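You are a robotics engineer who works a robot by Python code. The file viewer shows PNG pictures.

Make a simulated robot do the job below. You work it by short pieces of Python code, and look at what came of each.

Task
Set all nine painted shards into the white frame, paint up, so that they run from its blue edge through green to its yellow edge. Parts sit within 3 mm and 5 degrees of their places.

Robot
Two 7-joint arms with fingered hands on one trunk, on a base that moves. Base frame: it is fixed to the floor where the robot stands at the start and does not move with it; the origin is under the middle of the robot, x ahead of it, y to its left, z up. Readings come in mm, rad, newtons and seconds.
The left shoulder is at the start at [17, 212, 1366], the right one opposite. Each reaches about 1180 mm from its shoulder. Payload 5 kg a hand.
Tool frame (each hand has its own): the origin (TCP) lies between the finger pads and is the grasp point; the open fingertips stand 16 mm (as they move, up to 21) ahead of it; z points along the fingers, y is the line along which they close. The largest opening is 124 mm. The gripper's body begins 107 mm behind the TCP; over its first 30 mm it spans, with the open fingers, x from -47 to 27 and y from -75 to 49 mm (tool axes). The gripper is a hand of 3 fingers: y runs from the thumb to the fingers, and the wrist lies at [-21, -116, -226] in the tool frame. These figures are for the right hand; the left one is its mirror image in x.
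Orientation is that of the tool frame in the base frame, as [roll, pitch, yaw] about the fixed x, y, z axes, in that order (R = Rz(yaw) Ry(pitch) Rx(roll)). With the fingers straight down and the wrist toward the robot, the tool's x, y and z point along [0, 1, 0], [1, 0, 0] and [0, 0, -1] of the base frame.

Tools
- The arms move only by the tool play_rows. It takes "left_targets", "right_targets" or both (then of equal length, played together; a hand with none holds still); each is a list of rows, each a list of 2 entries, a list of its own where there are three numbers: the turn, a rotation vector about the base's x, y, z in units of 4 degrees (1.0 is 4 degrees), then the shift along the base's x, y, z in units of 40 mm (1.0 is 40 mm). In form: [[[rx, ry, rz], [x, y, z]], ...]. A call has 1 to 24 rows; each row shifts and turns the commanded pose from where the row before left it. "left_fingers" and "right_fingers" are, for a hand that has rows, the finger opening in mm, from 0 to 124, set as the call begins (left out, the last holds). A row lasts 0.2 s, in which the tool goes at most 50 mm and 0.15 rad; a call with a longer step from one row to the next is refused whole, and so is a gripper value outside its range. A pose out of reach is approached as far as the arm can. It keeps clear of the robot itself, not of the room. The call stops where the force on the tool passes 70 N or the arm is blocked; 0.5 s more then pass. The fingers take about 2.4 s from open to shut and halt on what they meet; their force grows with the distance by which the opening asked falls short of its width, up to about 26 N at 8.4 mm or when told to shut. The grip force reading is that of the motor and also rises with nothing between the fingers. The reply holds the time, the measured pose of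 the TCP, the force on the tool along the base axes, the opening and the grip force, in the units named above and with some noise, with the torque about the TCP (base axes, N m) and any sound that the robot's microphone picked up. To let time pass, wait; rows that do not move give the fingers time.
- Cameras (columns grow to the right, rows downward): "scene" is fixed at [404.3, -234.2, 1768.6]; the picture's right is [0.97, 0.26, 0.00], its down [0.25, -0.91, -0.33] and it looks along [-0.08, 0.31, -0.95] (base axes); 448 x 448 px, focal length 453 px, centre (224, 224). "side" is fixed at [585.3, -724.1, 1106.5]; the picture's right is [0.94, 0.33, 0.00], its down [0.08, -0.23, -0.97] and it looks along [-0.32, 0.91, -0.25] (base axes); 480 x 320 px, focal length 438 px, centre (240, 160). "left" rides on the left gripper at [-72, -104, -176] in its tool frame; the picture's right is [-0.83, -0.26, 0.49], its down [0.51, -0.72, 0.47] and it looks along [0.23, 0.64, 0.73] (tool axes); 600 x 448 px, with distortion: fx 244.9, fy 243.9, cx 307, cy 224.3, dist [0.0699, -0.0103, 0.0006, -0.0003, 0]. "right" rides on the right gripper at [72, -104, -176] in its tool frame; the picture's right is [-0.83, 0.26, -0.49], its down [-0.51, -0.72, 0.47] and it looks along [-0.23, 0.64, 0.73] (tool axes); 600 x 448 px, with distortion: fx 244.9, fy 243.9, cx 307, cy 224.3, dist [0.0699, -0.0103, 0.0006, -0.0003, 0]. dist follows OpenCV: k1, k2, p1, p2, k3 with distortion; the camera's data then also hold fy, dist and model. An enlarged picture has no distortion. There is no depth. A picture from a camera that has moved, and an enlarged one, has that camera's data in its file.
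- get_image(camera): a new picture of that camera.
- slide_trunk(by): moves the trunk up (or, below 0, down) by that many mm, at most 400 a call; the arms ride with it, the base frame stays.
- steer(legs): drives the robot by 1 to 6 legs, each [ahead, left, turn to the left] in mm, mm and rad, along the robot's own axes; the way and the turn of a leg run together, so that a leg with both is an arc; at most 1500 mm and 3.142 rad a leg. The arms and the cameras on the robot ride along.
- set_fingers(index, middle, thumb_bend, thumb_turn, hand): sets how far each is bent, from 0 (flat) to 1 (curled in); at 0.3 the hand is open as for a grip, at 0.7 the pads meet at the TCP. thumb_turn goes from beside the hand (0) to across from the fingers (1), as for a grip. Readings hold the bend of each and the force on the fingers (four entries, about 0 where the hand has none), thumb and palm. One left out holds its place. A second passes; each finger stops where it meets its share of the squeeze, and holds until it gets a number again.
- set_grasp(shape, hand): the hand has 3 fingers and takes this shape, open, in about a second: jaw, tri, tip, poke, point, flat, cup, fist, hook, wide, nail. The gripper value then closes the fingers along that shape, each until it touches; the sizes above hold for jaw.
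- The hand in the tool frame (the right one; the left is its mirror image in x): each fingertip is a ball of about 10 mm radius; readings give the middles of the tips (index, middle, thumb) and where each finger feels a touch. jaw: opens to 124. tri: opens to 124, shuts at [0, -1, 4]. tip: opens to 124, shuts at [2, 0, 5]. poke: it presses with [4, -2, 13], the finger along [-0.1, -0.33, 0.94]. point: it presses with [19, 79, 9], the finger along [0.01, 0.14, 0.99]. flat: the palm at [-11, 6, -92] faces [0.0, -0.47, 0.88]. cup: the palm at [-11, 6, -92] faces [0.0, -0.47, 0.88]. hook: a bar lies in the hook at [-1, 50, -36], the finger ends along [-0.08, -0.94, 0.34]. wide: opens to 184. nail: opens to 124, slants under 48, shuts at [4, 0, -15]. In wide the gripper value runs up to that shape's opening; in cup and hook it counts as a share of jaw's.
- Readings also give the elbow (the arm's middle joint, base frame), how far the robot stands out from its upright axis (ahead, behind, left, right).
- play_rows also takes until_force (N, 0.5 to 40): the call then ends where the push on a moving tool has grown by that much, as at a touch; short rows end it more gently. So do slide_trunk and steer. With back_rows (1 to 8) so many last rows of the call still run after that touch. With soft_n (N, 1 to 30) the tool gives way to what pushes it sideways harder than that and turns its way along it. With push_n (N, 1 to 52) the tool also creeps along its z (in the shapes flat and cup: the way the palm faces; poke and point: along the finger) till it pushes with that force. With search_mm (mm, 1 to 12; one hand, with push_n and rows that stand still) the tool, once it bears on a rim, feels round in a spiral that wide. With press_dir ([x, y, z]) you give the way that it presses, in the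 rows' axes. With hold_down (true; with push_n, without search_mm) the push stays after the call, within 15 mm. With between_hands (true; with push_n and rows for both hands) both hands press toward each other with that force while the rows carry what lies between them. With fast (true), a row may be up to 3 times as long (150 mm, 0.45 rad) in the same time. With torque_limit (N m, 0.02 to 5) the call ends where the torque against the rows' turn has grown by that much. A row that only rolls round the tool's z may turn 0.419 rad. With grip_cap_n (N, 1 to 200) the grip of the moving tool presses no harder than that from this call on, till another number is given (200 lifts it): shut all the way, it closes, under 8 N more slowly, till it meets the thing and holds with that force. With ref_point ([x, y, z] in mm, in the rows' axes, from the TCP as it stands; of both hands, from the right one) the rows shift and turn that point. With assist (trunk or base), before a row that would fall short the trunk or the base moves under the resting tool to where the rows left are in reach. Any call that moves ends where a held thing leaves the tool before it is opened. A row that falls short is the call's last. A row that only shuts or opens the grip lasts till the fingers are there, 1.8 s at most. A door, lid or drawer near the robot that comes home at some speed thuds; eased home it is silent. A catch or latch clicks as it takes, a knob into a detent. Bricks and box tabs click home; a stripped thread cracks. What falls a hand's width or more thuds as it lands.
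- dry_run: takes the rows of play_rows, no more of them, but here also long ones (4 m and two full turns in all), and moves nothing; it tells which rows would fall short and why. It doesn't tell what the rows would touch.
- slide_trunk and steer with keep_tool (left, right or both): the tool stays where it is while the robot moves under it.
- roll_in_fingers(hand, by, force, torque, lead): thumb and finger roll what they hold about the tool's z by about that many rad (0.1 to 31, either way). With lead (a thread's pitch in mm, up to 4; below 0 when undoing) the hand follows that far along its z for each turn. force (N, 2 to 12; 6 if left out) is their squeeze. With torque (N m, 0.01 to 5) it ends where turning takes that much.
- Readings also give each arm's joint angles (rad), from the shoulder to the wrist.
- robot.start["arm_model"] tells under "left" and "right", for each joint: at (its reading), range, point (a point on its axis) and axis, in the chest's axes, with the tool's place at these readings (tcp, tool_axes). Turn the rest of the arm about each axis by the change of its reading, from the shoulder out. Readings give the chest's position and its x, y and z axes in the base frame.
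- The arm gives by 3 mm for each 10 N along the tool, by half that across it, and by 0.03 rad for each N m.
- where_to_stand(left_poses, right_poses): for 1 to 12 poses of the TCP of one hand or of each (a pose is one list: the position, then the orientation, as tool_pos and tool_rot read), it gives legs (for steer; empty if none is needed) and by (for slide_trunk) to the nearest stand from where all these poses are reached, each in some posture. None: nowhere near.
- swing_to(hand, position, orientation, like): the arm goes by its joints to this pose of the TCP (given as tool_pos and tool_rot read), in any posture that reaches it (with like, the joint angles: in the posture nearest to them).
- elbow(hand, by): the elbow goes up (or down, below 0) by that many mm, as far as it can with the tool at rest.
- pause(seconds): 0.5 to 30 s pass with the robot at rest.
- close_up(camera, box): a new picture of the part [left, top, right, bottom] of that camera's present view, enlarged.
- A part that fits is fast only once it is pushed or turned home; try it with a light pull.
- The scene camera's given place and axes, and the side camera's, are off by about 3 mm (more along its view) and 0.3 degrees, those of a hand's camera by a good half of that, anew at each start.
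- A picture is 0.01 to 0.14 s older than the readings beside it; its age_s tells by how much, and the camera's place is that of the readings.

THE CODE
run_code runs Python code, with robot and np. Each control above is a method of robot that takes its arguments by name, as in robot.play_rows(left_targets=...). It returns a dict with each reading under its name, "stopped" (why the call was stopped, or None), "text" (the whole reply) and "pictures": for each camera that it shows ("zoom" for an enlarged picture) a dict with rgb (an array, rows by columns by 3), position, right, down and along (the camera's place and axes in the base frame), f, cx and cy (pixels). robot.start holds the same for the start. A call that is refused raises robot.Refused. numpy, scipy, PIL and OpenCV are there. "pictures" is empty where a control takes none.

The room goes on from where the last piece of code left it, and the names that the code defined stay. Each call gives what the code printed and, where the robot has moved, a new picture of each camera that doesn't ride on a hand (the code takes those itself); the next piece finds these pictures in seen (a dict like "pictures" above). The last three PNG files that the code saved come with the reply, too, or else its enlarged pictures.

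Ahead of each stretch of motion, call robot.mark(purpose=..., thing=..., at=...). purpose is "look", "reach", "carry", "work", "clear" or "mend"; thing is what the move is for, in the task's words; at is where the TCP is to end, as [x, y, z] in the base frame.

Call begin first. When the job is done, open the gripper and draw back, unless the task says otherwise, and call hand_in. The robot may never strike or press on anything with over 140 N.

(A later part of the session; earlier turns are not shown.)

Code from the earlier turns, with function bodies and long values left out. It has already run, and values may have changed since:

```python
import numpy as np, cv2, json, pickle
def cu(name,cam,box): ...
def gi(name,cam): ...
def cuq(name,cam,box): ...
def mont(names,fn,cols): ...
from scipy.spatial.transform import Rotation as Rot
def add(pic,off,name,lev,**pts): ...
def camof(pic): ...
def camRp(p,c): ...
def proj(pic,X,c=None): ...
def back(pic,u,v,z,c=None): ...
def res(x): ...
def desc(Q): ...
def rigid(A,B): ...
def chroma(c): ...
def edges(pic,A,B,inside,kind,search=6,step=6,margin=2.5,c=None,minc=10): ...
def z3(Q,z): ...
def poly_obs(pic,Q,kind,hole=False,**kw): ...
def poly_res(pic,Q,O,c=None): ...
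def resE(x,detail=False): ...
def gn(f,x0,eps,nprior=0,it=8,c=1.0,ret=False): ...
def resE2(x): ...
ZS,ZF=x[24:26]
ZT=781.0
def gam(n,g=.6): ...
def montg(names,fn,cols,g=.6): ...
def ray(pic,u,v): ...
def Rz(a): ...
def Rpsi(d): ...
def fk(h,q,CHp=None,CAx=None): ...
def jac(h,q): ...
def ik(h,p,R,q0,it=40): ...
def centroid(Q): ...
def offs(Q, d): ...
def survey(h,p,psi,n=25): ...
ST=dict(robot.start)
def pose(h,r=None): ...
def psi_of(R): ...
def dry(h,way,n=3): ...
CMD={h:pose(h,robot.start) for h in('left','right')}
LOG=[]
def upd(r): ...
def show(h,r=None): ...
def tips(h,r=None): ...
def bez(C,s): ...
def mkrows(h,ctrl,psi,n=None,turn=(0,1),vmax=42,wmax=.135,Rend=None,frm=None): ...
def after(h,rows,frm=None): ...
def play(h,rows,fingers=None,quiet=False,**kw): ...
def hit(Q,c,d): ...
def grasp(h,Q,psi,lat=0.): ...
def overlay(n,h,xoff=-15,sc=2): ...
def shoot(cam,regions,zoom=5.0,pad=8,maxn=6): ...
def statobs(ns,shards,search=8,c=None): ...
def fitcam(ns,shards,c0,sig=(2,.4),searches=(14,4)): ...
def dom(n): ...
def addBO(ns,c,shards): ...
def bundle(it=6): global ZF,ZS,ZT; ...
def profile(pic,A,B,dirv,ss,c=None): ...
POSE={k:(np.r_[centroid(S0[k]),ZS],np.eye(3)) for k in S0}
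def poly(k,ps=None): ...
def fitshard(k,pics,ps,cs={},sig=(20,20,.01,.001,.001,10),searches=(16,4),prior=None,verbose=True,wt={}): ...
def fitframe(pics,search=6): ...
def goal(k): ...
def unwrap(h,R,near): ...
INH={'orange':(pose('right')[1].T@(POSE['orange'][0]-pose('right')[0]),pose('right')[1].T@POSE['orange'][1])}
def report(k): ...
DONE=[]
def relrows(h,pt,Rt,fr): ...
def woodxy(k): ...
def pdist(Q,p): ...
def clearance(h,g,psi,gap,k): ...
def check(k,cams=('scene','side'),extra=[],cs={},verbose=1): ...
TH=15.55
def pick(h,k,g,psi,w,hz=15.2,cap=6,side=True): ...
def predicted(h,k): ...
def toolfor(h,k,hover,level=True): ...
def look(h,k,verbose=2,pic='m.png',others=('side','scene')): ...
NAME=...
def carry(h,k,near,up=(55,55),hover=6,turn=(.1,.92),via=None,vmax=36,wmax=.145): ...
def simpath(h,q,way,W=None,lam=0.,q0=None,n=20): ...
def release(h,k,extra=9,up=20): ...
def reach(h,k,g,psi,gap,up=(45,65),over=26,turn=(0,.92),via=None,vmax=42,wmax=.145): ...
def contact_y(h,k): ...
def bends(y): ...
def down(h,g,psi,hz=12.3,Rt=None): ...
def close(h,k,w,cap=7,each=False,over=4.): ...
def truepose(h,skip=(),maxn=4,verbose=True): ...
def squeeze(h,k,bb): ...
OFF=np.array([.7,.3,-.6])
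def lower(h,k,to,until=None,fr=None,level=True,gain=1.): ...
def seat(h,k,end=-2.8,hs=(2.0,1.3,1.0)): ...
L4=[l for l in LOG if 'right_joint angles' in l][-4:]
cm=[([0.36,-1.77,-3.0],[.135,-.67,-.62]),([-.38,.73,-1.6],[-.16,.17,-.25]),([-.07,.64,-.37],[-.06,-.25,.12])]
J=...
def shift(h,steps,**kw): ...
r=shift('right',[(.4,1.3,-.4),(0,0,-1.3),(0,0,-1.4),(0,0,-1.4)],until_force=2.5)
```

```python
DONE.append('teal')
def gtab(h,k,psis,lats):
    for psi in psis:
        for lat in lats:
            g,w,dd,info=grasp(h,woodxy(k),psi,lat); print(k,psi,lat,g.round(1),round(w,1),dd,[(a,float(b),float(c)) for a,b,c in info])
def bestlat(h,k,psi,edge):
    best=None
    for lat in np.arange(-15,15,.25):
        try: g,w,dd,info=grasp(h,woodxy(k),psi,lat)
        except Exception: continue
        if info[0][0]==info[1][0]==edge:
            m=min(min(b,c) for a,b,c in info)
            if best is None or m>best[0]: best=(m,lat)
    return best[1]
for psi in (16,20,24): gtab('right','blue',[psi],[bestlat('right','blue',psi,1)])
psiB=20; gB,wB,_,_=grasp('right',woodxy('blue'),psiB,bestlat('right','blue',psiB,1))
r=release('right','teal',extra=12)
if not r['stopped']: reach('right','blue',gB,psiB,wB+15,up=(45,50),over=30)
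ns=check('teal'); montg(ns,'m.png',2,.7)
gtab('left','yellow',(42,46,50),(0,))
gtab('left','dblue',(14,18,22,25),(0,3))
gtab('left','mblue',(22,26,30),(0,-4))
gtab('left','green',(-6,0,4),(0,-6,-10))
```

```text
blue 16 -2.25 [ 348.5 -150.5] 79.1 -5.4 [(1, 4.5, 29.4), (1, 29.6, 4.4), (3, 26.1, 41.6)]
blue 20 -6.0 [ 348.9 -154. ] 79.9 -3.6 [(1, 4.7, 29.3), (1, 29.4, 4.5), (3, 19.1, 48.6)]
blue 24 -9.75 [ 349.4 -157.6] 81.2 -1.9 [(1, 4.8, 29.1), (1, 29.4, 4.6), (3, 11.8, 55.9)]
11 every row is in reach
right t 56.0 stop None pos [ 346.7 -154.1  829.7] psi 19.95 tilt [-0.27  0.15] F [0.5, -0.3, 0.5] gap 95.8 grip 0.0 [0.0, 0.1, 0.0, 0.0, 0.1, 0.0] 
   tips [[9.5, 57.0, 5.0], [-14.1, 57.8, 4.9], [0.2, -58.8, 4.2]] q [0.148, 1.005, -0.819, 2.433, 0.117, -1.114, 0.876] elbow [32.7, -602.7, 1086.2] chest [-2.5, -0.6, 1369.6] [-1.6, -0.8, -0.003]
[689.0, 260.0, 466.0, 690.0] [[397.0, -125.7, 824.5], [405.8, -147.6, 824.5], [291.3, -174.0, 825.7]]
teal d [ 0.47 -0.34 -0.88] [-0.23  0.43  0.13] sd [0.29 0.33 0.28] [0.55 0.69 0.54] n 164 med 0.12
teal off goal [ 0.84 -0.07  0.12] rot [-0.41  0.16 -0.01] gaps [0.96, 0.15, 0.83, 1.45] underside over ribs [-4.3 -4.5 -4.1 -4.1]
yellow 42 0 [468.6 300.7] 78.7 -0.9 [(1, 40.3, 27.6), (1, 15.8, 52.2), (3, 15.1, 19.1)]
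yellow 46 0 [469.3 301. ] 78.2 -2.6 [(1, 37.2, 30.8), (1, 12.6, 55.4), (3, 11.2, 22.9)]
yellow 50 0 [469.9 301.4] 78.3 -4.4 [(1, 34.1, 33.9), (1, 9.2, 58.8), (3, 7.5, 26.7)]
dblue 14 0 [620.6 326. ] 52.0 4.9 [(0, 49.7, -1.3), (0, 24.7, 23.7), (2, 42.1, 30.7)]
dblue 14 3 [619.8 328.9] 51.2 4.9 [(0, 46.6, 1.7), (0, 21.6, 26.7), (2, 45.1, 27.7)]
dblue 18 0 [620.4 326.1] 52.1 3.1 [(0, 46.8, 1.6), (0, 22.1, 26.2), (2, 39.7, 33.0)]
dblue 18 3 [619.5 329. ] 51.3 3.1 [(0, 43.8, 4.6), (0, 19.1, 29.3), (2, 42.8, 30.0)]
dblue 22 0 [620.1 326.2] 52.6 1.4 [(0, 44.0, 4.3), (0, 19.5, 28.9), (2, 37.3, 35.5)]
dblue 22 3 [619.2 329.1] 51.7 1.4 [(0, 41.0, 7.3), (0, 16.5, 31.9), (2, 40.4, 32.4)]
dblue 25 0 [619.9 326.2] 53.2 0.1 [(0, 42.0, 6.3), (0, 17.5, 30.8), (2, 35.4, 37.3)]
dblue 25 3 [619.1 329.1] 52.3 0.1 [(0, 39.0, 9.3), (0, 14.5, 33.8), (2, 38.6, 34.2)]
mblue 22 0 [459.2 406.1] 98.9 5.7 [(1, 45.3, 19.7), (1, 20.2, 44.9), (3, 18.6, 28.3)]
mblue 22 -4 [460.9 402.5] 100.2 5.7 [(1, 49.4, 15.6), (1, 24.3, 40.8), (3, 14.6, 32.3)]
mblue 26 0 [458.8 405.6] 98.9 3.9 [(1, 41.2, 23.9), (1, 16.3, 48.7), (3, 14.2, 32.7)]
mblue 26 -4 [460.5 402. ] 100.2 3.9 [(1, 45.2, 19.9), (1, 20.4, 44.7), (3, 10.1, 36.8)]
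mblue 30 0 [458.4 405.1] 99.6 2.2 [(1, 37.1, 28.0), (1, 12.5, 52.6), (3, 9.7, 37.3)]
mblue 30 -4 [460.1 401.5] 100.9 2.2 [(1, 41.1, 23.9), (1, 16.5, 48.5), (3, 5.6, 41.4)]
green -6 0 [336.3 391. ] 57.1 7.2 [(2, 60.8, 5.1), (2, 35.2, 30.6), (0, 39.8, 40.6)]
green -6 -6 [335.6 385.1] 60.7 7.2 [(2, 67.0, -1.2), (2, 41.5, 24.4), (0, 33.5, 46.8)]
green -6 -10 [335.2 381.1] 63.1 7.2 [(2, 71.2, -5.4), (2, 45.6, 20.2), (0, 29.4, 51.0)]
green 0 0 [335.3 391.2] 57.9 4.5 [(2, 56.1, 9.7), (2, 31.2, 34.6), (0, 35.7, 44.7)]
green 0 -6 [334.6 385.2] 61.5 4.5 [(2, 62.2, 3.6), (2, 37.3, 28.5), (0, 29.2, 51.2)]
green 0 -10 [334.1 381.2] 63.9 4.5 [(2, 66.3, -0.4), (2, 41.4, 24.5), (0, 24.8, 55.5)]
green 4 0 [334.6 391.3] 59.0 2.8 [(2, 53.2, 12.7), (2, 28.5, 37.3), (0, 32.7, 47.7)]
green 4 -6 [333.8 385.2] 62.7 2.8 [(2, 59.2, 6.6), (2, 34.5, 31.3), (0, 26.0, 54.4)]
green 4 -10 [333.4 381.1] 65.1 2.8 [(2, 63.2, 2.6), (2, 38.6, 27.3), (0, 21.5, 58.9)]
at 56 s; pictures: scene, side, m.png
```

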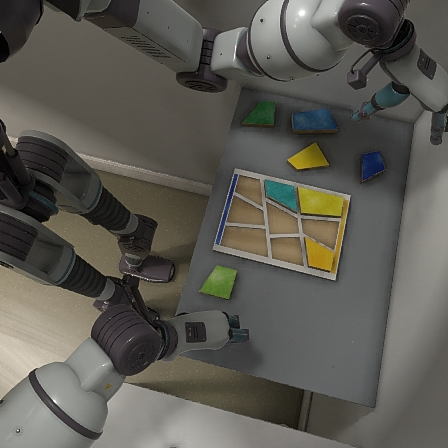

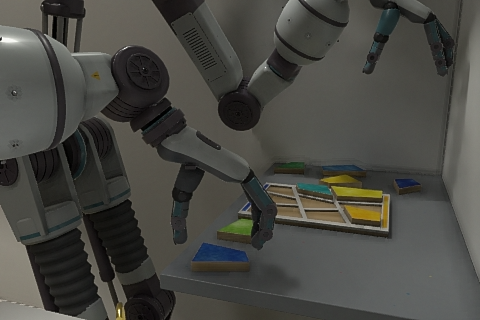

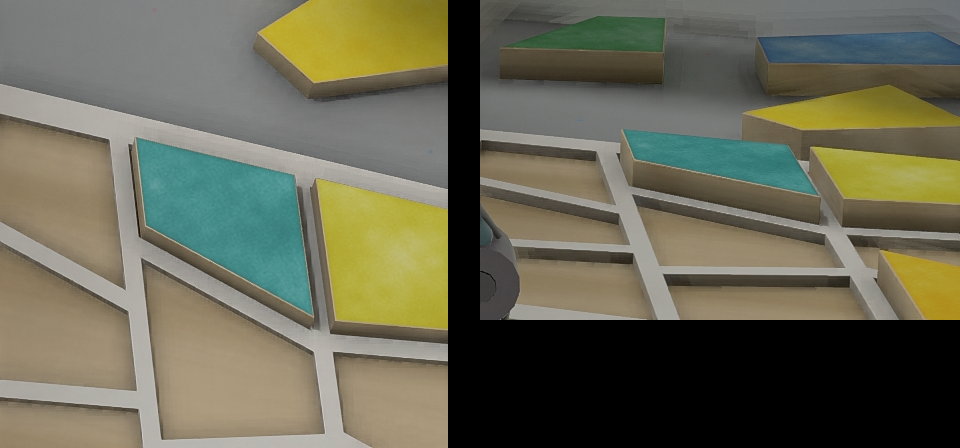

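```python
def armstats(h,q):
    p,R,pts,ax=fk(h,q); el,wr,sh=pts[3],pts[5],pts[1]; bulge=wr+(el-wr)/np.linalg.norm(el-wr)*150
    wy=wr[1]+52*abs(ax[5][1])+50*np.sqrt(1-ax[5][1]**2)
    return el,wr,bulge,max(el[1]+85,bulge[1]+75,wy),wy
def swivel(h,q,dz):
    q=np.array(q,float); p,R,pts,_=fk(h,q); z0=pts[3][2]
    for i in range(400):
        _,_,pts,J=jac(h,q); n=np.linalg.svd(J)[2][-1]; e1=fk(h,q+1e-3*n)[2][3]
        if (e1[1]-pts[3][1])*np.sign(dz)*(1 if h=='left' else -1)<0: n=-n
        if abs(pts[3][2]-z0)>=abs(dz): break
        q,_=ik(h,p,R,q+.01*n,3)
    return q
way=[('yellow',[468.6,300.7,825],43),('c21',[530,135,815],4),('dblue',[597,320,825],22),('c00',[353,169,815],87.5),('mblue',[460,403,825],24),('c02',[375,65,815],8.3),('green',[335,391,805],0),('c11',[437,135,825],-83)]
for dz in (0,-15,-25,-32):
    q=swivel('left',ST['left_joint angles'],dz) if dz else np.array(ST['left_joint angles']); print('dz',dz,fk('left',q)[2][3].round(),q.round(2))
    for nm,pt,a in way:
        Q=simpath('left',q,[(pt,a)],n=12); q=Q[-1]; S=[armstats('left',x) for x in Q]
        print('   ',nm,'elbow',S[-1][0].round(),'wrist',S[-1][1].round(),'max y',round(max(s[3] for s in S)),'wrist y',round(S[-1][4]),q.round(2))
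```

```text
dz 0 [196. 387. 955.] [ 0.51  0.38 -0.03  2.22  0.36 -1.86  0.26]
    yellow elbow [-42. 299. 897.] wrist [ 369.  237. 1050.] max y 472 wrist y 306 [-0.02  0.18 -0.05  2.22 -0.31 -1.57  0.8 ]
    c21 elbow [ 31. 322. 898.] wrist [ 413.  148. 1040.] max y 407 wrist y 216 [ 0.14  0.26 -0.33  2.11 -0.06 -1.4   0.48]
    dblue elbow [ 66. 368. 914.] wrist [ 482.  296. 1050.] max y 453 wrist y 362 [ 0.21  0.34 -0.06  1.98  0.02 -1.41  0.55]
    c00 elbow [-93. 111. 910.] wrist [ 327.   54. 1040.] max y 453 wrist y 126 [-0.13 -0.19 -0.28  2.22 -0.97 -1.91  1.39]
    mblue elbow [-82. 440. 955.] wrist [ 345.  375. 1050.] max y 525 wrist y 442 [-0.14  0.49  0.13  2.2   0.16 -1.32  0.6 ]
    c02 elbow [-108.  283.  907.] wrist [ 257.   69. 1040.] max y 525 wrist y 139 [-0.15  0.18 -0.5   2.34 -0.4  -1.43  0.62]
    green elbow [-192.  559. 1108.] wrist [ 219.  412. 1030.] max y 644 wrist y 482 [-0.61  0.8   0.19  2.31  0.38 -0.87  0.52]
    c11 elbow [ 132.  567. 1063.] wrist [ 444.  253. 1050.] max y 720 wrist y 324 [ 0.46  0.88 -0.75  2.07  1.22 -1.08 -0.7 ]
dz -15 [201. 338. 940.] [ 0.51  0.26  0.03  2.22  0.28 -1.89  0.14]
    yellow elbow [-44. 241. 890.] wrist [ 369.  237. 1050.] max y 423 wrist y 305 [-0.02  0.06  0.03  2.22 -0.36 -1.53  0.67]
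    c21 elbow [ 16. 273. 889.] wrist [ 413.  148. 1040.] max y 358 wrist y 213 [ 0.1   0.15 -0.25  2.11 -0.1  -1.39  0.36]
    dblue elbow [ 66. 320. 900.] wrist [ 482.  296. 1050.] max y 405 wrist y 359 [ 0.21  0.22  0.02  1.98 -0.03 -1.41  0.42]
    c00 elbow [-102.   50.  930.] wrist [ 327.   54. 1040.] max y 405 wrist y 126 [-0.17 -0.33 -0.21  2.22 -1.06 -1.78  1.3 ]
    mblue elbow [-80. 385. 929.] wrist [ 345.  375. 1050.] max y 470 wrist y 439 [-0.12  0.35  0.2   2.2   0.13 -1.34  0.46]
    c02 elbow [-135.  230.  911.] wrist [ 257.   69. 1040.] max y 470 wrist y 136 [-0.21  0.07 -0.43  2.34 -0.42 -1.38  0.49]
    green elbow [-212.  508. 1065.] wrist [ 219.  412. 1030.] max y 593 wrist y 478 [-0.56  0.65  0.24  2.31  0.44 -0.94  0.33]
    c11 elbow [ 116.  550. 1039.] wrist [ 444.  253. 1050.] max y 691 wrist y 324 [ 0.39  0.83 -0.65  2.07  1.19 -1.15 -0.73]
dz -25 [209. 276. 930.] [ 0.52  0.12  0.11  2.22  0.16 -1.93 -0.01]
    yellow elbow [-38. 168. 891.] wrist [ 369.  237. 1050.] max y 361 wrist y 306 [-0.01 -0.1   0.12  2.22 -0.42 -1.46  0.51]
    c21 elbow [  2. 208. 886.] wrist [ 413.  148. 1040.] max y 306 wrist y 207 [ 0.07  0.   -0.15  2.11 -0.15 -1.38  0.2 ]
    dblue elbow [ 70. 257. 891.] wrist [ 482.  296. 1050.] max y 359 wrist y 359 [ 0.22  0.08  0.12  1.98 -0.09 -1.4   0.27]
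    c00 elbow [-103.  -25.  966.] wrist [ 327.   54. 1040.] max y 359 wrist y 126 [-0.2  -0.51 -0.11  2.22 -1.15 -1.61  1.22]
    mblue elbow [-69. 316. 905.] wrist [ 345.  375. 1050.] max y 438 wrist y 438 [-0.08  0.2   0.28  2.2   0.1  -1.36  0.28]
    c02 elbow [-161.  157.  924.] wrist [ 257.   69. 1040.] max y 438 wrist y 131 [-0.27 -0.09 -0.34  2.34 -0.44 -1.3   0.32]
    green elbow [-223.  436. 1016.] wrist [ 219.  412. 1030.] max y 521 wrist y 470 [-0.5   0.46  0.31  2.31  0.49 -1.03  0.11]
    c11 elbow [  93.  519. 1004.] wrist [ 444.  253. 1050.] max y 639 wrist y 324 [ 0.3   0.73 -0.51  2.07  1.15 -1.26 -0.78]
dz -32 [256.  53. 981.] [ 0.66 -0.37  0.45  2.22 -0.28 -1.89 -0.61]
    yellow elbow [ 58. -69. 979.] wrist [ 369.  237. 1050.] max y 361 wrist y 309 [ 0.21 -0.67  0.57  2.22 -0.54 -1.16 -0.08]
    c21 elbow [ 26. -55. 967.] wrist [ 413.  148. 1040.] max y 309 wrist y 218 [ 0.12 -0.61  0.28  2.11 -0.29 -1.22 -0.48]
    dblue elbow [142.  36. 937.] wrist [ 482.  296. 1050.] max y 368 wrist y 368 [ 0.39 -0.42  0.56  1.98 -0.3  -1.28 -0.3 ]
    c00 elbow [  29. -236. 1195.] wrist [ 327.   54. 1040.] max y 368 wrist y 126 [ 0.07 -1.25  0.58  2.22 -1.42 -0.82  0.98]
    mblue elbow [ 47.  82. 905.] wrist [ 345.  375. 1050.] max y 447 wrist y 447 [ 0.18 -0.32  0.66  2.2  -0.05 -1.38 -0.35]
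    c02 elbow [-129. -144. 1080.] wrist [ 257.   69. 1040.] max y 447 wrist y 141 [-0.4  -0.84  0.02  2.34 -0.36 -0.96 -0.51]
    green elbow [-118.  152.  909.] wrist [ 219.  412. 1030.] max y 484 wrist y 484 [-0.17 -0.17  0.67  2.31  0.47 -1.4  -0.61]
    c11 elbow [ 32. 274. 890.] wrist [ 444.  253. 1051.] max y 484 wrist y 324 [ 0.14  0.13  0.    2.07  0.8  -1.82 -1.15]
at 56 s; pictures: none, as the robot has not moved
```

```python
def simrows(h,rows,q=None,show_=True):
    q=np.array(ST[h+'_joint angles'] if q is None else q,float); p,R,_,_=fk(h,q); out=[q.copy()]
    for w_,d in rows:
        for s in range(2):
            p=p+np.array(d)*20; R=Rot.from_rotvec(np.radians(np.array(w_)*2)).as_matrix()@R
            for it in range(3):
                pc,Rc,_,J=jac(h,q); U,_,Vt=np.linalg.svd(R@Rc.T); q=q+np.linalg.pinv(J)@np.r_[p-pc,Rot.from_matrix(U@Vt).as_rotvec()*300]
        out.append(q.copy())
    if show_: print('elbow y',[int(fk(h,x)[2][3][1]) for x in out],'end',fk(h,out[-1])[2][3].round(),out[-1].round(2),'max y',[int(armstats(h,x)[3]) for x in out])
    return np.array(out)
CMD['left']=pose('left',robot.start)
psi=43; g,w,dd,info=grasp('left',woodxy('yellow'),psi,-1); print(g,w,dd,info,clearance('left',g,psi,w+14,'yellow'))
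tgt=np.r_[g,ZT+17]+OFF; p0=CMD['left'][0]
rows=mkrows('left',[p0+[-70,-10,-40],tgt+[0,0,110],tgt+[0,0,28]],psi,turn=(0,.85))
Q=simrows('left',rows); d=robot.dry_run(left_targets=rows); print(len(rows),d['text'])
if 'every row' in d['text'] and max(fk('left',x)[2][3][1] for x in Q[1:])<387:
    robot.mark(purpose='reach',thing='yellow shard',at=[float(v) for v in tgt])
    r=play('left',rows,fingers=w+14); print(r['stands out'])
    pt,Rt,T=truepose('left')
    b,n1=shoot('left',[poly('yellow')],zoom=3.2,maxn=1); fitshard('yellow',n1,POSE['yellow']); montg(n1+[b],'m.png',2,.7)
```

```text
[469.51566676 300.1470246 ] 78.21817317546342 -1.4 [(1, np.float64(40.6), np.float64(27.4)), (1, np.float64(16.0), np.float64(52.0)), (3, np.float64(13.0), np.float64(21.1))] {'i': (np.float64(52.7), 'mblue'), 'm': (np.float64(31.2), 'mblue'), 't': (np.float64(30.5), 'teal'), 'iD': (np.float64(46.0), 'mblue'), 'mD': (np.float64(24.5), 'mblue')}
elbow y [386, 382, 373, 363, 351, 335, 316, 312, 311] end [-38. 312. 899.] [-0.01  0.21 -0.06  2.22 -0.29 -1.58  0.83] max y [471, 467, 458, 448, 436, 420, 401, 397, 396]
8 every row is in reach
left fingertips at the last pose, as now bent (base frame): [[529.0, 343.0, 823.0], [512.0, 361.0, 822.0], [418.0, 252.0, 825.0]]
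left t 57.9 stop None pos [472.2 301.1 825.6] psi 43.04 tilt [-0.01  0.15] F [0.2, 0.1, -0.5] gap 89.5 grip 0.0 [0.0, 0.0, 0.1, 0.1, 0.0, 0.1] 
   tips [[-7.9, 55.3, 5.3], [14.9, 55.7, 4.6], [-0.1, -57.1, 3.0]] q [-0.012, 0.213, -0.063, 2.217, -0.295, -1.581, 0.829] elbow [-37.2, 310.5, 901.0] chest [-2.2, -0.5, 1369.0] [-1.6, -0.8, -0.003]
[542.0, 260.0, 384.0, 690.0]
true-read [-0.46 -1.22 -0.62] n 1009 med 0.11 tips below shard top [-21.8 -22.6 -23.9]
yellow d [0.62 1.59 0.  ] [ 0.   -0.   -0.06] sd [0.25 0.17 0.01] [0.   0.   0.44] n 98 med 0.11
at 58 s; pictures: scene, side, m.png
```

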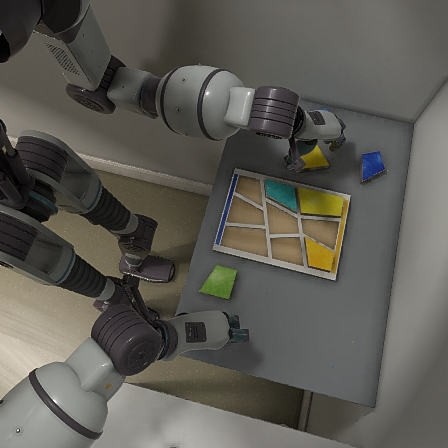

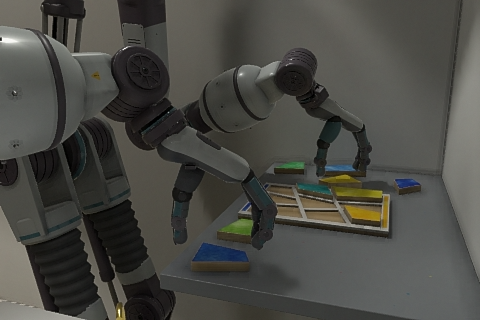

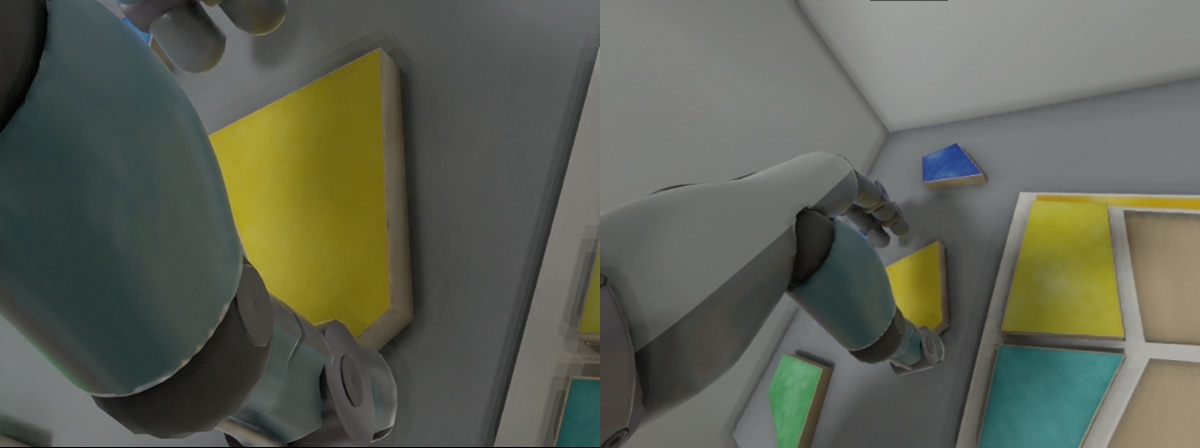

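```python
def down(h,k,g,psi,below=3.6,cap=7,Rt=None,use=(0,1,2),tp=None):
    pt,Rtrue,T=truepose(h) if tp is None else tp; Rt=Rpsi(psi) if Rt is None else Rt
    tz=np.mean([(Rt@np.array(ST[h+'_fingertips'][i]))[2] for i in use]); tgt=np.r_[g,ZS-below-tz]
    pm,Rm=pose(h); d=tgt-pt; Rg=Rt@Rtrue.T@Rm
    if np.degrees(np.linalg.norm(Rot.from_matrix(Rg@Rm.T).as_rotvec()))<.6: Rg=Rm
    r=play(h,relrows(h,pm+d,Rg,[(.7,.2),(1,.48),(1,.73),(1,.9),(1,1)]),quiet=True,grip_cap_n=cap)
    pt,Rtrue,T=truepose(h); print('down err',(pt-tgt).round(1),r[h+'_force'],r[h+'_finger forces'],r['stands out'])
    return (not r['stopped']) and (ZS-T[list(use),2]).min()>1.0 and max(r[h+'_finger forces'])<1.5,(pt,Rtrue,T)
def grip(h,k,tp,over=9.,use=(0,1,2)):
    global OFF
    pt,Rt,T=tp; OFF=pose(h)[0]-pt
    b,n=shoot(h,[poly(k)],zoom=3.2,maxn=1); ps=fitshard(k,n,POSE[k])
    if ps is None or np.linalg.norm(ps[0]-POSE[k][0])>4: print('shard is not where it was'); montg(n+[b],'m.png',2,.7); return False
    y=contact_y(h,k) if len(use)==3 else CY(h,k,use); bb=bends(y+over*np.array([-1,-1,1])); print('contact',y.round(1),np.round(bb,3))
    a=dict(zip(('index','middle','thumb_bend'),bb)); a={n_:v for i,(n_,v) in enumerate(a.items()) if i in use}
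    r=robot.set_fingers(hand=h,**a); upd(r); show(h,r); p,R=pose(h); tc=r.get(h+'_touch'); print(r[h+'_bend'],'touch',tc); ok=True
    for t,c in zip(np.array(r[h+'_fingertips']),tc or []):
        if c is not None and len(c)==3:
            d=R@(np.array(c)-t); a=np.degrees(np.arctan2(-d[2],np.hypot(*d[:2]))); print('  tilt',round(a,1),end=''); ok&=a<15
    b,n1=shoot(h,[poly(k)],zoom=3.2,maxn=1); p2=fitshard(k,n1,ps); f=r[h+'_finger forces']; montg(n+n1,'m.png',2,.7)
    if p2 is not None:
        # the shard as the hand camera sees it now, tied to the reading that goes with that picture
        POSE[k]=p2; OFF=np.zeros(3); INH[k]=(R.T@(np.r_[p2[0][:2],ZS]-p),R.T@p2[1]); 
        POSE[k]=(p2[0]-(ps[0]-np.r_[centroid(poly(k,ps0[k])[:,:2]),ZS]),p2[1]); OFF=np.r_[(ps[0]-ps0[k][0])[:2]*0+OFFL[h][:2],OFFL[h][2]]
        INH[k]=(R.T@(POSE[k][0]-ptrue_shift(h,pt,n1,ps,p2)),R.T@POSE[k][1])
    return p2 is not None and f[4]>2.5 and ok
def grip(h,k,tp,over=9.,use=(0,1,2)):
    global OFF
    pt,Rt,T=tp; OFF=pose(h)[0]-pt
    b,n=shoot(h,[poly(k)],zoom=3.2,maxn=1); ps=fitshard(k,n,POSE[k])
    if ps is None or np.linalg.norm(ps[0]-POSE[k][0])>4: print('shard is not where it was'); montg(n+[b],'m.png',2,.7); return False
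    y=contact_y(h,k); bb=bends(y+over*np.array([-1,-1,1])); print('contact',y.round(1),np.round(bb,3))
    a={n_:v for i,(n_,v) in enumerate(zip(('index','middle','thumb_bend'),bb)) if i in use}
    r=robot.set_fingers(hand=h,**a); upd(r); show(h,r); p,R=pose(h); tc=r.get(h+'_touch'); print(r[h+'_bend'],'touch',tc); ok=True
    for t,c in zip(np.array(r[h+'_fingertips']),tc or []):
        if c is not None and len(c)==3:
            d=R@(np.array(c)-t); a=np.degrees(np.arctan2(-d[2],np.hypot(*d[:2]))); print('  tilt',round(a,1),end=''); ok&=a<15
    b,n1=shoot(h,[poly(k)],zoom=3.2,maxn=1); p2=fitshard(k,n1,ps); f=r[h+'_finger forces']; montg(n+n1,'m.png',2,.7)
    if p2 is not None:
        POSE[k]=(POSE[k][0]+p2[0]-ps[0],p2[1]@ps[1].T@POSE[k][1]); INH[k]=(R.T@(POSE[k][0]+OFF-p),R.T@POSE[k][1])
    OFF=np.array([.5,.6,-.3])
    if p2 is not None: POSE[k]=predicted(h,k)
    return p2 is not None and f[4]>2.5 and ok
def carry(h,k,near,up=(45,45),hover=6,turn=(.1,.92),via=None,vmax=36,wmax=.145):
    pt,Rt=toolfor(h,k,hover,level=False); a=unwrap(h,Rt,near); p0=CMD[h][0]
    pre=[[[0,0,0],[0,0,.15]],[[0,0,0],[0,0,.35]]]; frm=after(h,pre); p1=frm[0]
    rows=pre+mkrows(h,[p1+[0,0,up[0]]]+([] if via is None else via)+[pt+[0,0,up[1]],pt+[0,0,3]],a,turn=turn,vmax=vmax,wmax=wmax,frm=frm,Rend=Rt if abs(Rt[2,2])<.998 else None)+[[[0,0,0],[0,0,-3/40]]]
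    d=robot.dry_run(**{h+'_targets':rows[:24]}); print(len(rows),a,d['text'].split('\n')[0])
    if 'every row' not in d['text']: return False
    if h=='left' and max(armstats(h,x)[3] for x in simrows(h,rows))>462: print('too near the wall'); return False
    robot.mark(purpose='carry',thing=NAME[k]+' shard',at=[float(v) for v in pt-[0,0,hover+3]])
    r=play(h,rows); print(r['stands out']); return not r['stopped']
ok,tp=down('left','yellow',g,psi,tp=(pt,Rt,T))
if ok and grip('left','yellow',tp):
    if carry('left','yellow',4): L_=look('left','yellow')
```

```text
true-read [-1.07 -1.33  0.86] n 1308 med 0.11 tips below shard top [ 2.   1.2 -0.2]
down err [-2.1  0.5  2.6] [-0.3, -0.3, 0.2] [0.0, 0.0, 0.0, 0.0, 0.0, 0.1] [539.0, 260.0, 384.0, 690.0]
at 59 s; pictures: scene, side, 378_zoom.png, 379_zoom.png, 380_zoom.png
```

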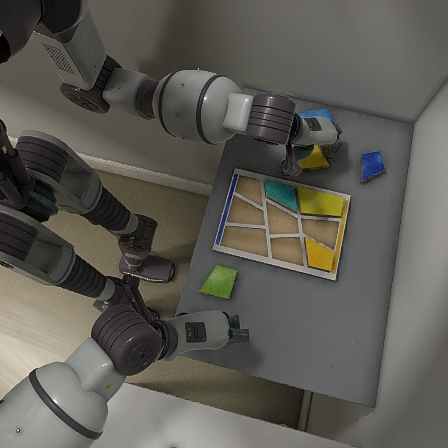

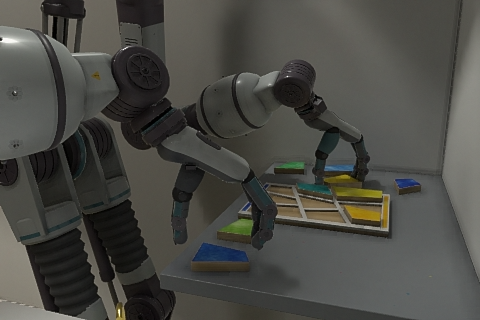

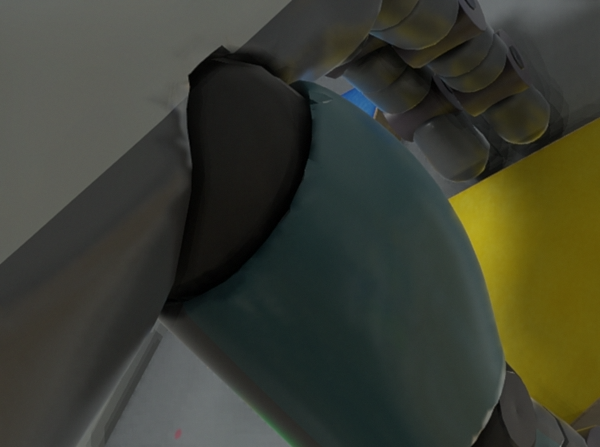

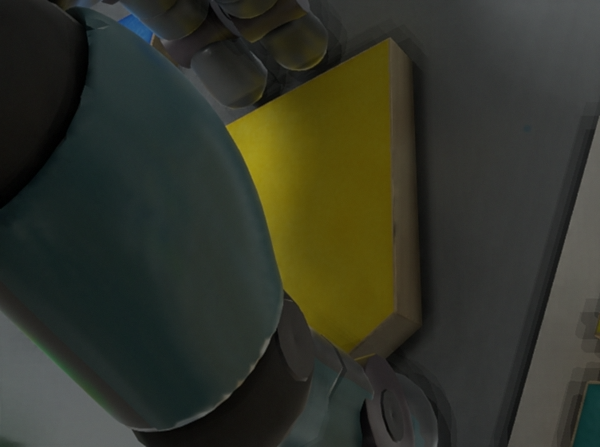

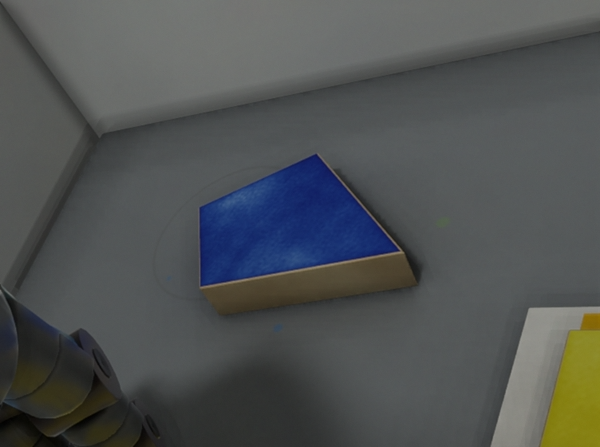

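```python
r=shift('left',[(.8,0,-1.6),(.4,0,-1.1)]); tp=truepose('left')
if (ZS-tp[2][:,2]).min()>1.2 and grip('left','yellow',tp):
    if carry('left','yellow',4): L_=look('left','yellow')
```

```text
-> [470.0, 301.4, 797.1] [-0.5, 0.3, -1.0] [0.1, 0.0, 0.1, 0.1, 0.0, 0.0]
true-read [ 0.23 -0.4   0.16] n 1320 med 0.1 tips below shard top [5.9 5.2 3.9]
yellow d [-0.34  0.38 -0.  ] [-0.    0.   -0.09] sd [0.26 0.16 0.01] [0.   0.   0.42] n 84 med 0.12
contact [ 47.4  48.6 -50.2] [0.511 0.503 0.504]
left t 61.3 stop None pos [470.2 301.1 797.5] psi 43.04 tilt [-0.01  0.15] F [-0.4, -0.6, 0.3] gap 79.4 grip 3.5 [2.2, 1.9, 0.1, 0.0, 3.9, 0.0] 
   tips [[-9.2, 45.8, 5.3], [15.8, 47.3, 4.8], [-2.2, -47.5, 4.4]] q [-0.037, 0.204, -0.066, 2.171, -0.309, -1.515, 0.85] elbow [-52.4, 305.8, 898.8] chest [-2.1, -0.5, 1369.0] [-1.6, -0.8, -0.003]
[0.46, 0.46, 0.45, 0.99] touch [[-9.8, 37.1, 6.0], [16.3, 39.4, 4.7], [0.0, -40.0, 3.7]]
  tilt 4.7  tilt -0.6  tilt -5.2yellow d [-0.9  -1.17 -0.  ] [-0.   -0.    0.62] sd [0.3  0.19 0.01] [0.   0.   0.43] n 74 med 0.12
11 3.309871818338998 every row is in reach
elbow y [307, 307, 308, 304, 310, 315, 320, 324, 328, 330, 326, 326] end [ 39. 327. 900.] [ 0.15  0.27 -0.34  2.1  -0.05 -1.4   0.48] max y [392, 392, 393, 389, 395, 400, 405, 409, 413, 415, 411, 411]
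left t 64.0 stop None pos [533.6 132.  815.7] psi 3.11 tilt [0.15 0.01] F [0.0, 0.2, -0.6] gap 79.4 grip 3.7 [2.1, 1.8, 0.0, 0.0, 3.8, 0.0] 
   tips [[-9.2, 45.8, 5.3], [15.8, 47.3, 4.8], [-2.2, -47.5, 4.4]] q [0.152, 0.276, -0.347, 2.1, -0.044, -1.395, 0.49] elbow [37.6, 327.6, 900.4] chest [-2.6, -0.3, 1369.4] [-1.6, -0.8, -0.003]
[621.0, 260.0, 411.0, 690.0]
cam n 1530 med 0.15 robot-model [-0.35  1.04 -0.65]
yellow d [ 1.82  0.2  -1.11] [-0.37 -0.31 -0.06] sd [0.32 0.24 0.57] [1.28 0.63 0.55] n 168 med 0.12
    L119_0 [(1, 27, -0.1), (2, 44, 0.1)]
    sd_121_0 [(1, 8, -0.2), (2, 36, -0.1)]
    sc_122_0 [(1, 16, 0.3), (2, 32, -0.1), (3, 5, 0.8)]
yellow off goal [0.72 0.5  9.4 ] rot [-0.48 -0.38 -0.26] gaps [0.32, -0.25, 1.11, 1.63] underside over ribs [4.5 5.  5.5 4.9]
at 64 s; pictures: scene, side, m.png
```

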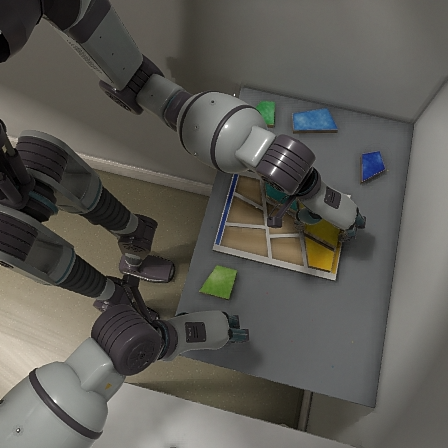

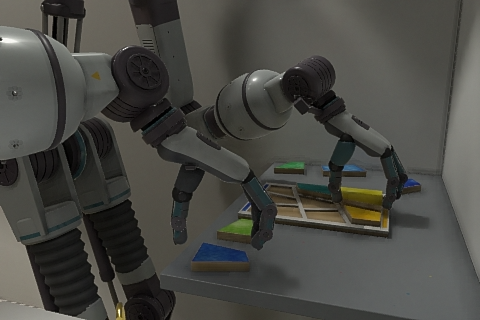

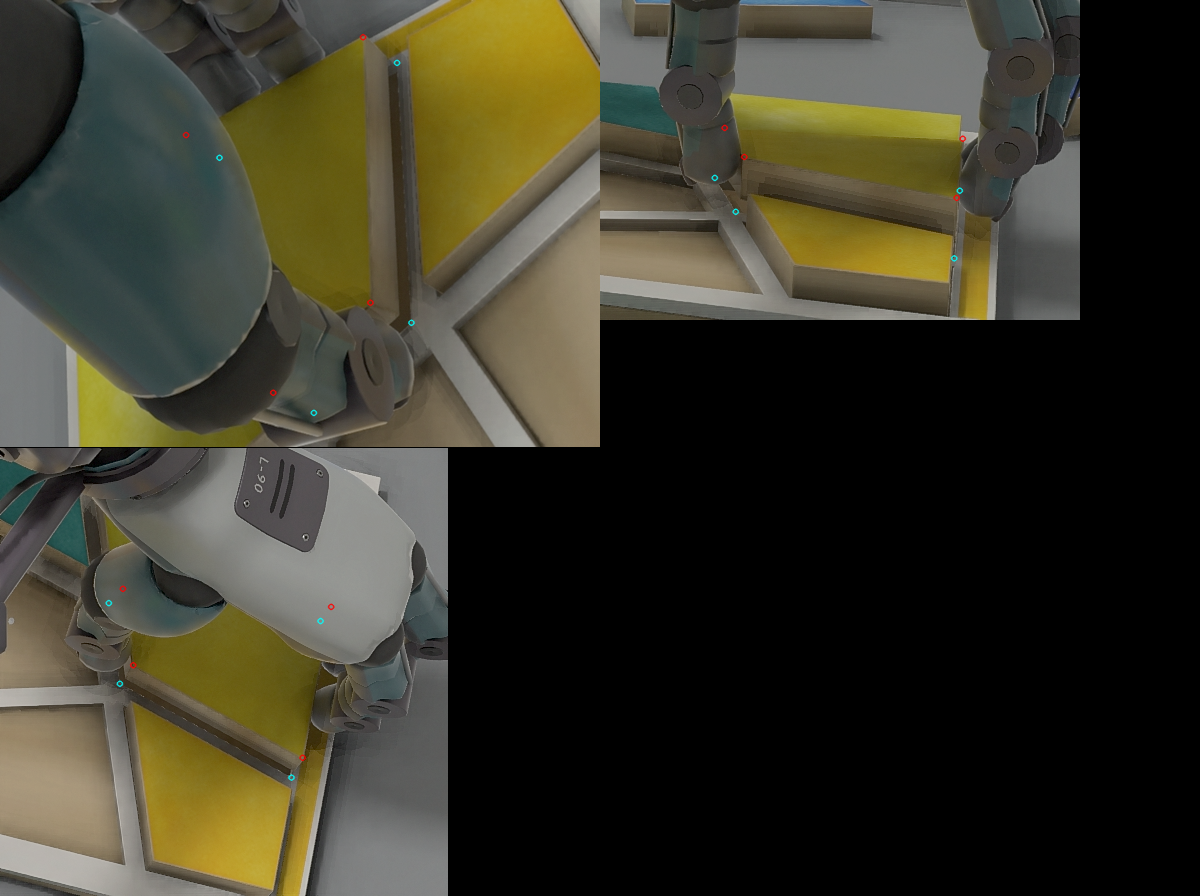

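```python
def centre_move(k):
    """xy shift that evens out the four gaps at the underside"""
    t,R=POSE[k]; tg,Rg=goal(k); return (tg-(t+R@np.array([0,0,-TH])))[:2]
def seat(h,k,end=-2.4):
    d,w_,gaps,und=report(k); tg,Rg=goal(k)
    if np.abs(w_[2])>.55 or np.abs(w_[:2]).max()>1.3 or np.linalg.norm(centre_move(k))>2.5:
        lower(h,k,2.8,gain=.85,fr=[(.8,.2),(1,.5),(1,1)]); look(h,k,1); d,w_,gaps,und=report(k)
    m=centre_move(k)*.85; dz=end-und.mean(); n=max(2,int(round(-(dz+.6)/1.6)))
    r=shift(h,[(m[0],m[1],-.6)]+[(0,0,(dz+.6)/n)]*n,until_force=2.5); look(h,k,2); d,w_,gaps,und=report(k)
    return und.max()<-.3 and min(gaps)>-.3
print(seat('left','yellow',end=-2.0))
```

```text
yellow off goal [0.72 0.5  9.4 ] rot [-0.48 -0.38 -0.26] gaps [0.32, -0.25, 1.11, 1.63] underside over ribs [4.5 5.  5.5 4.9]
  -> [534.3, 132.1, 810.3] [-1.3, 0.1, 1.3] [2.2, 1.8, 0.0, 0.0, 4.0, 0.0]
cam n 1544 med 0.15 robot-model [1.39 1.78 0.7 ]
yellow d [ 0.09 -0.06  0.43] [ 0.39 -0.45 -0.06] sd [0.29 0.24 0.54] [1.22 0.63 0.54] n 168 med 0.08
    L123_0 [(1, 27, -0.0), (2, 43, -0.0)]
    sd_125_0 [(1, 10, -0.1), (2, 35, 0.0)]
    sc_126_0 [(1, 16, 0.2), (2, 32, 0.1), (3, 5, 1.5)]
yellow off goal [1.51 0.54 4.43] rot [-0.08 -0.95 -0.33] gaps [0.29, -1.23, 1.45, 2.57] underside over ribs [-0.8  0.6  0.7 -0.6]
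yellow off goal [1.51 0.54 4.43] rot [-0.08 -0.95 -0.33] gaps [0.29, -1.23, 1.45, 2.57] underside over ribs [-0.8  0.6  0.7 -0.6]
False
at 65 s; pictures: scene, side, m.png
```

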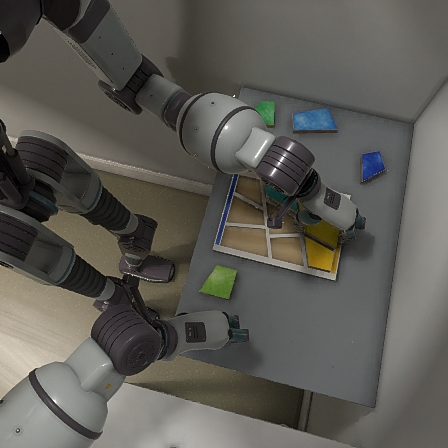

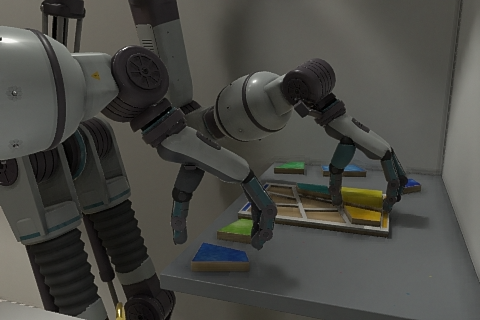

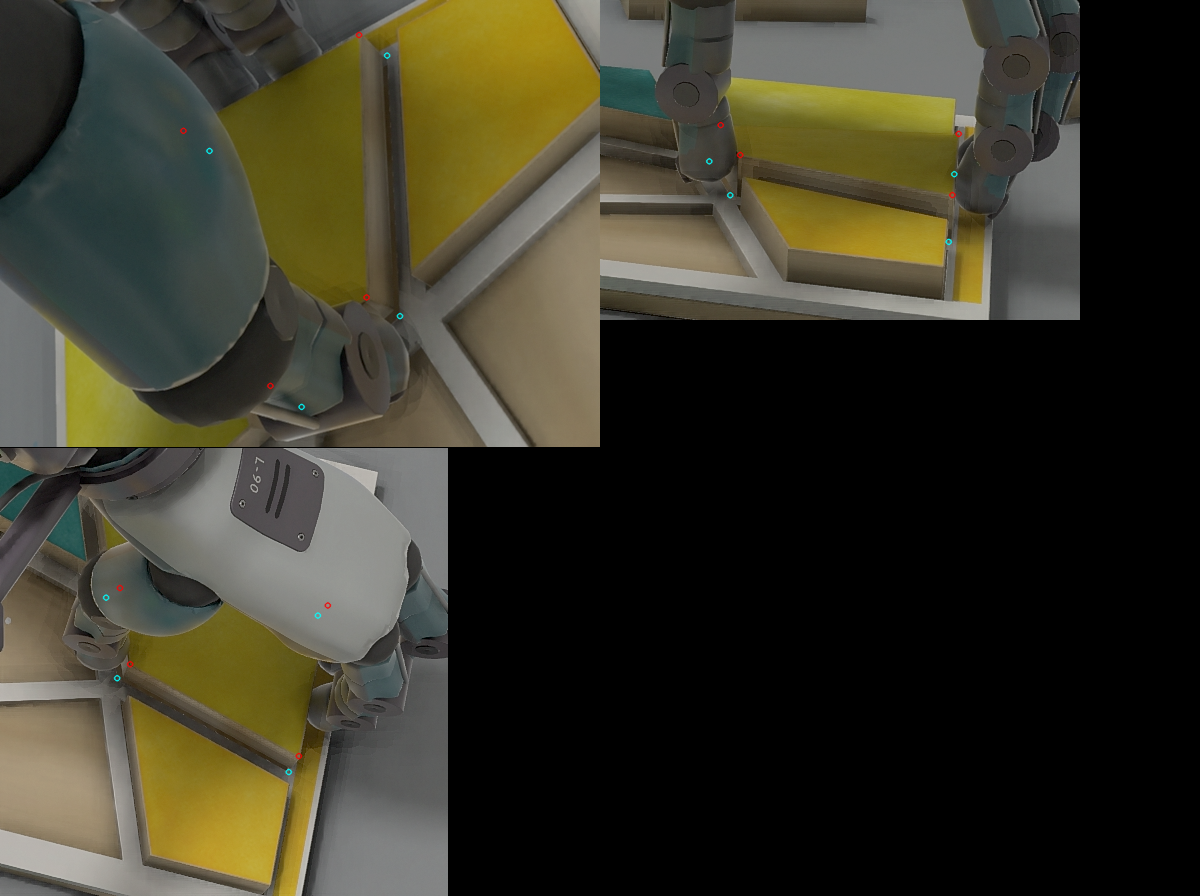

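```python
r=shift('left',[(-1.0,-.25,0),(-.6,-.15,-.3),(0,0,-.9)],until_force=4); L_=look('left','yellow',2)
```

```text
-> [534.0, 132.5, 808.5] [0.4, 0.1, 3.0] [3.9, 3.2, 0.0, 0.1, 3.7, 0.0]
cam n 1534 med 0.15 robot-model [ 0.06 -0.04 -0.24]
yellow d [-0.7  -0.12  0.95] [-0.36  0.15 -0.01] sd [0.27 0.24 0.29] [0.72 0.57 0.45] n 178 med 0.09
    L127_0 [(1, 27, -0.1), (2, 44, 0.0)]
    sd_129_0 [(0, 10, 0.1), (1, 10, 0.1), (2, 35, 0.0)]
    sc_130_0 [(1, 16, 0.1), (2, 31, -0.0), (3, 5, 0.7)]
yellow off goal [0.52 0.82 3.59] rot [-0.48 -1.03 -0.34] gaps [-0.05, -0.26, 1.35, 1.71] underside over ribs [-1.8 -0.5  0.1 -1.4]
at 66 s; pictures: scene, side, m.png
```

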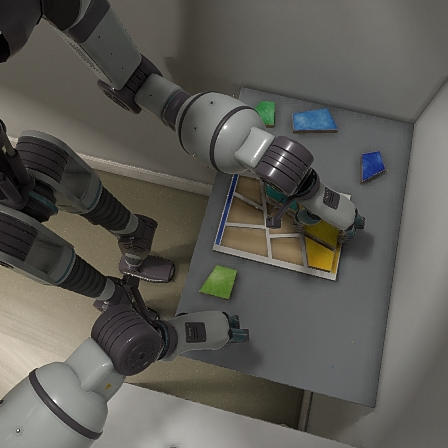

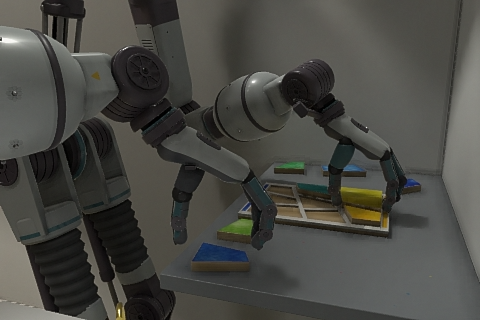

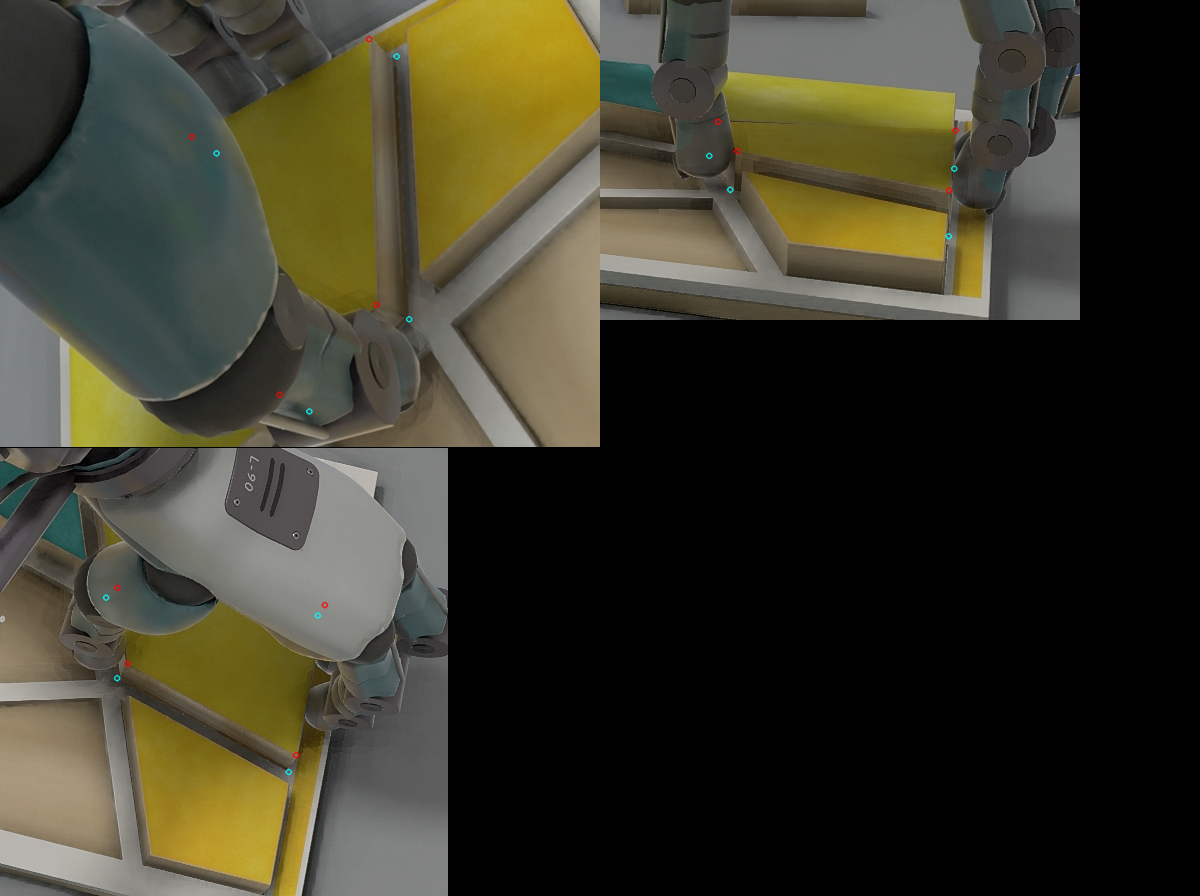

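```python
r=shift('left',[(-.7,-.35,.3),(-.4,-.2,0)]); L_=look('left','yellow',2)
```

```text
-> [533.5, 132.4, 808.4] [1.7, -0.6, 2.8] [3.5, 2.9, 0.1, 0.1, 3.4, 0.0]
cam n 1517 med 0.15 robot-model [ 1.3   1.34 -1.31]
yellow d [0.25 0.04 0.04] [-0.06  0.01  0.04] sd [0.27 0.24 0.29] [0.7  0.56 0.45] n 179 med 0.11
    L131_0 [(1, 27, -0.1), (2, 44, -0.1)]
    sd_133_0 [(0, 11, 0.1), (1, 10, 0.2), (2, 35, -0.0)]
    sc_134_0 [(1, 16, -0.0), (2, 31, 0.1), (3, 5, 0.8)]
yellow off goal [0.26 0.76 3.53] rot [-0.48 -1.02 -0.3 ] gaps [-0.0, 0.02, 1.26, 1.45] underside over ribs [-1.9 -0.5  0.1 -1.4]
at 67 s; pictures: scene, side, m.png
```

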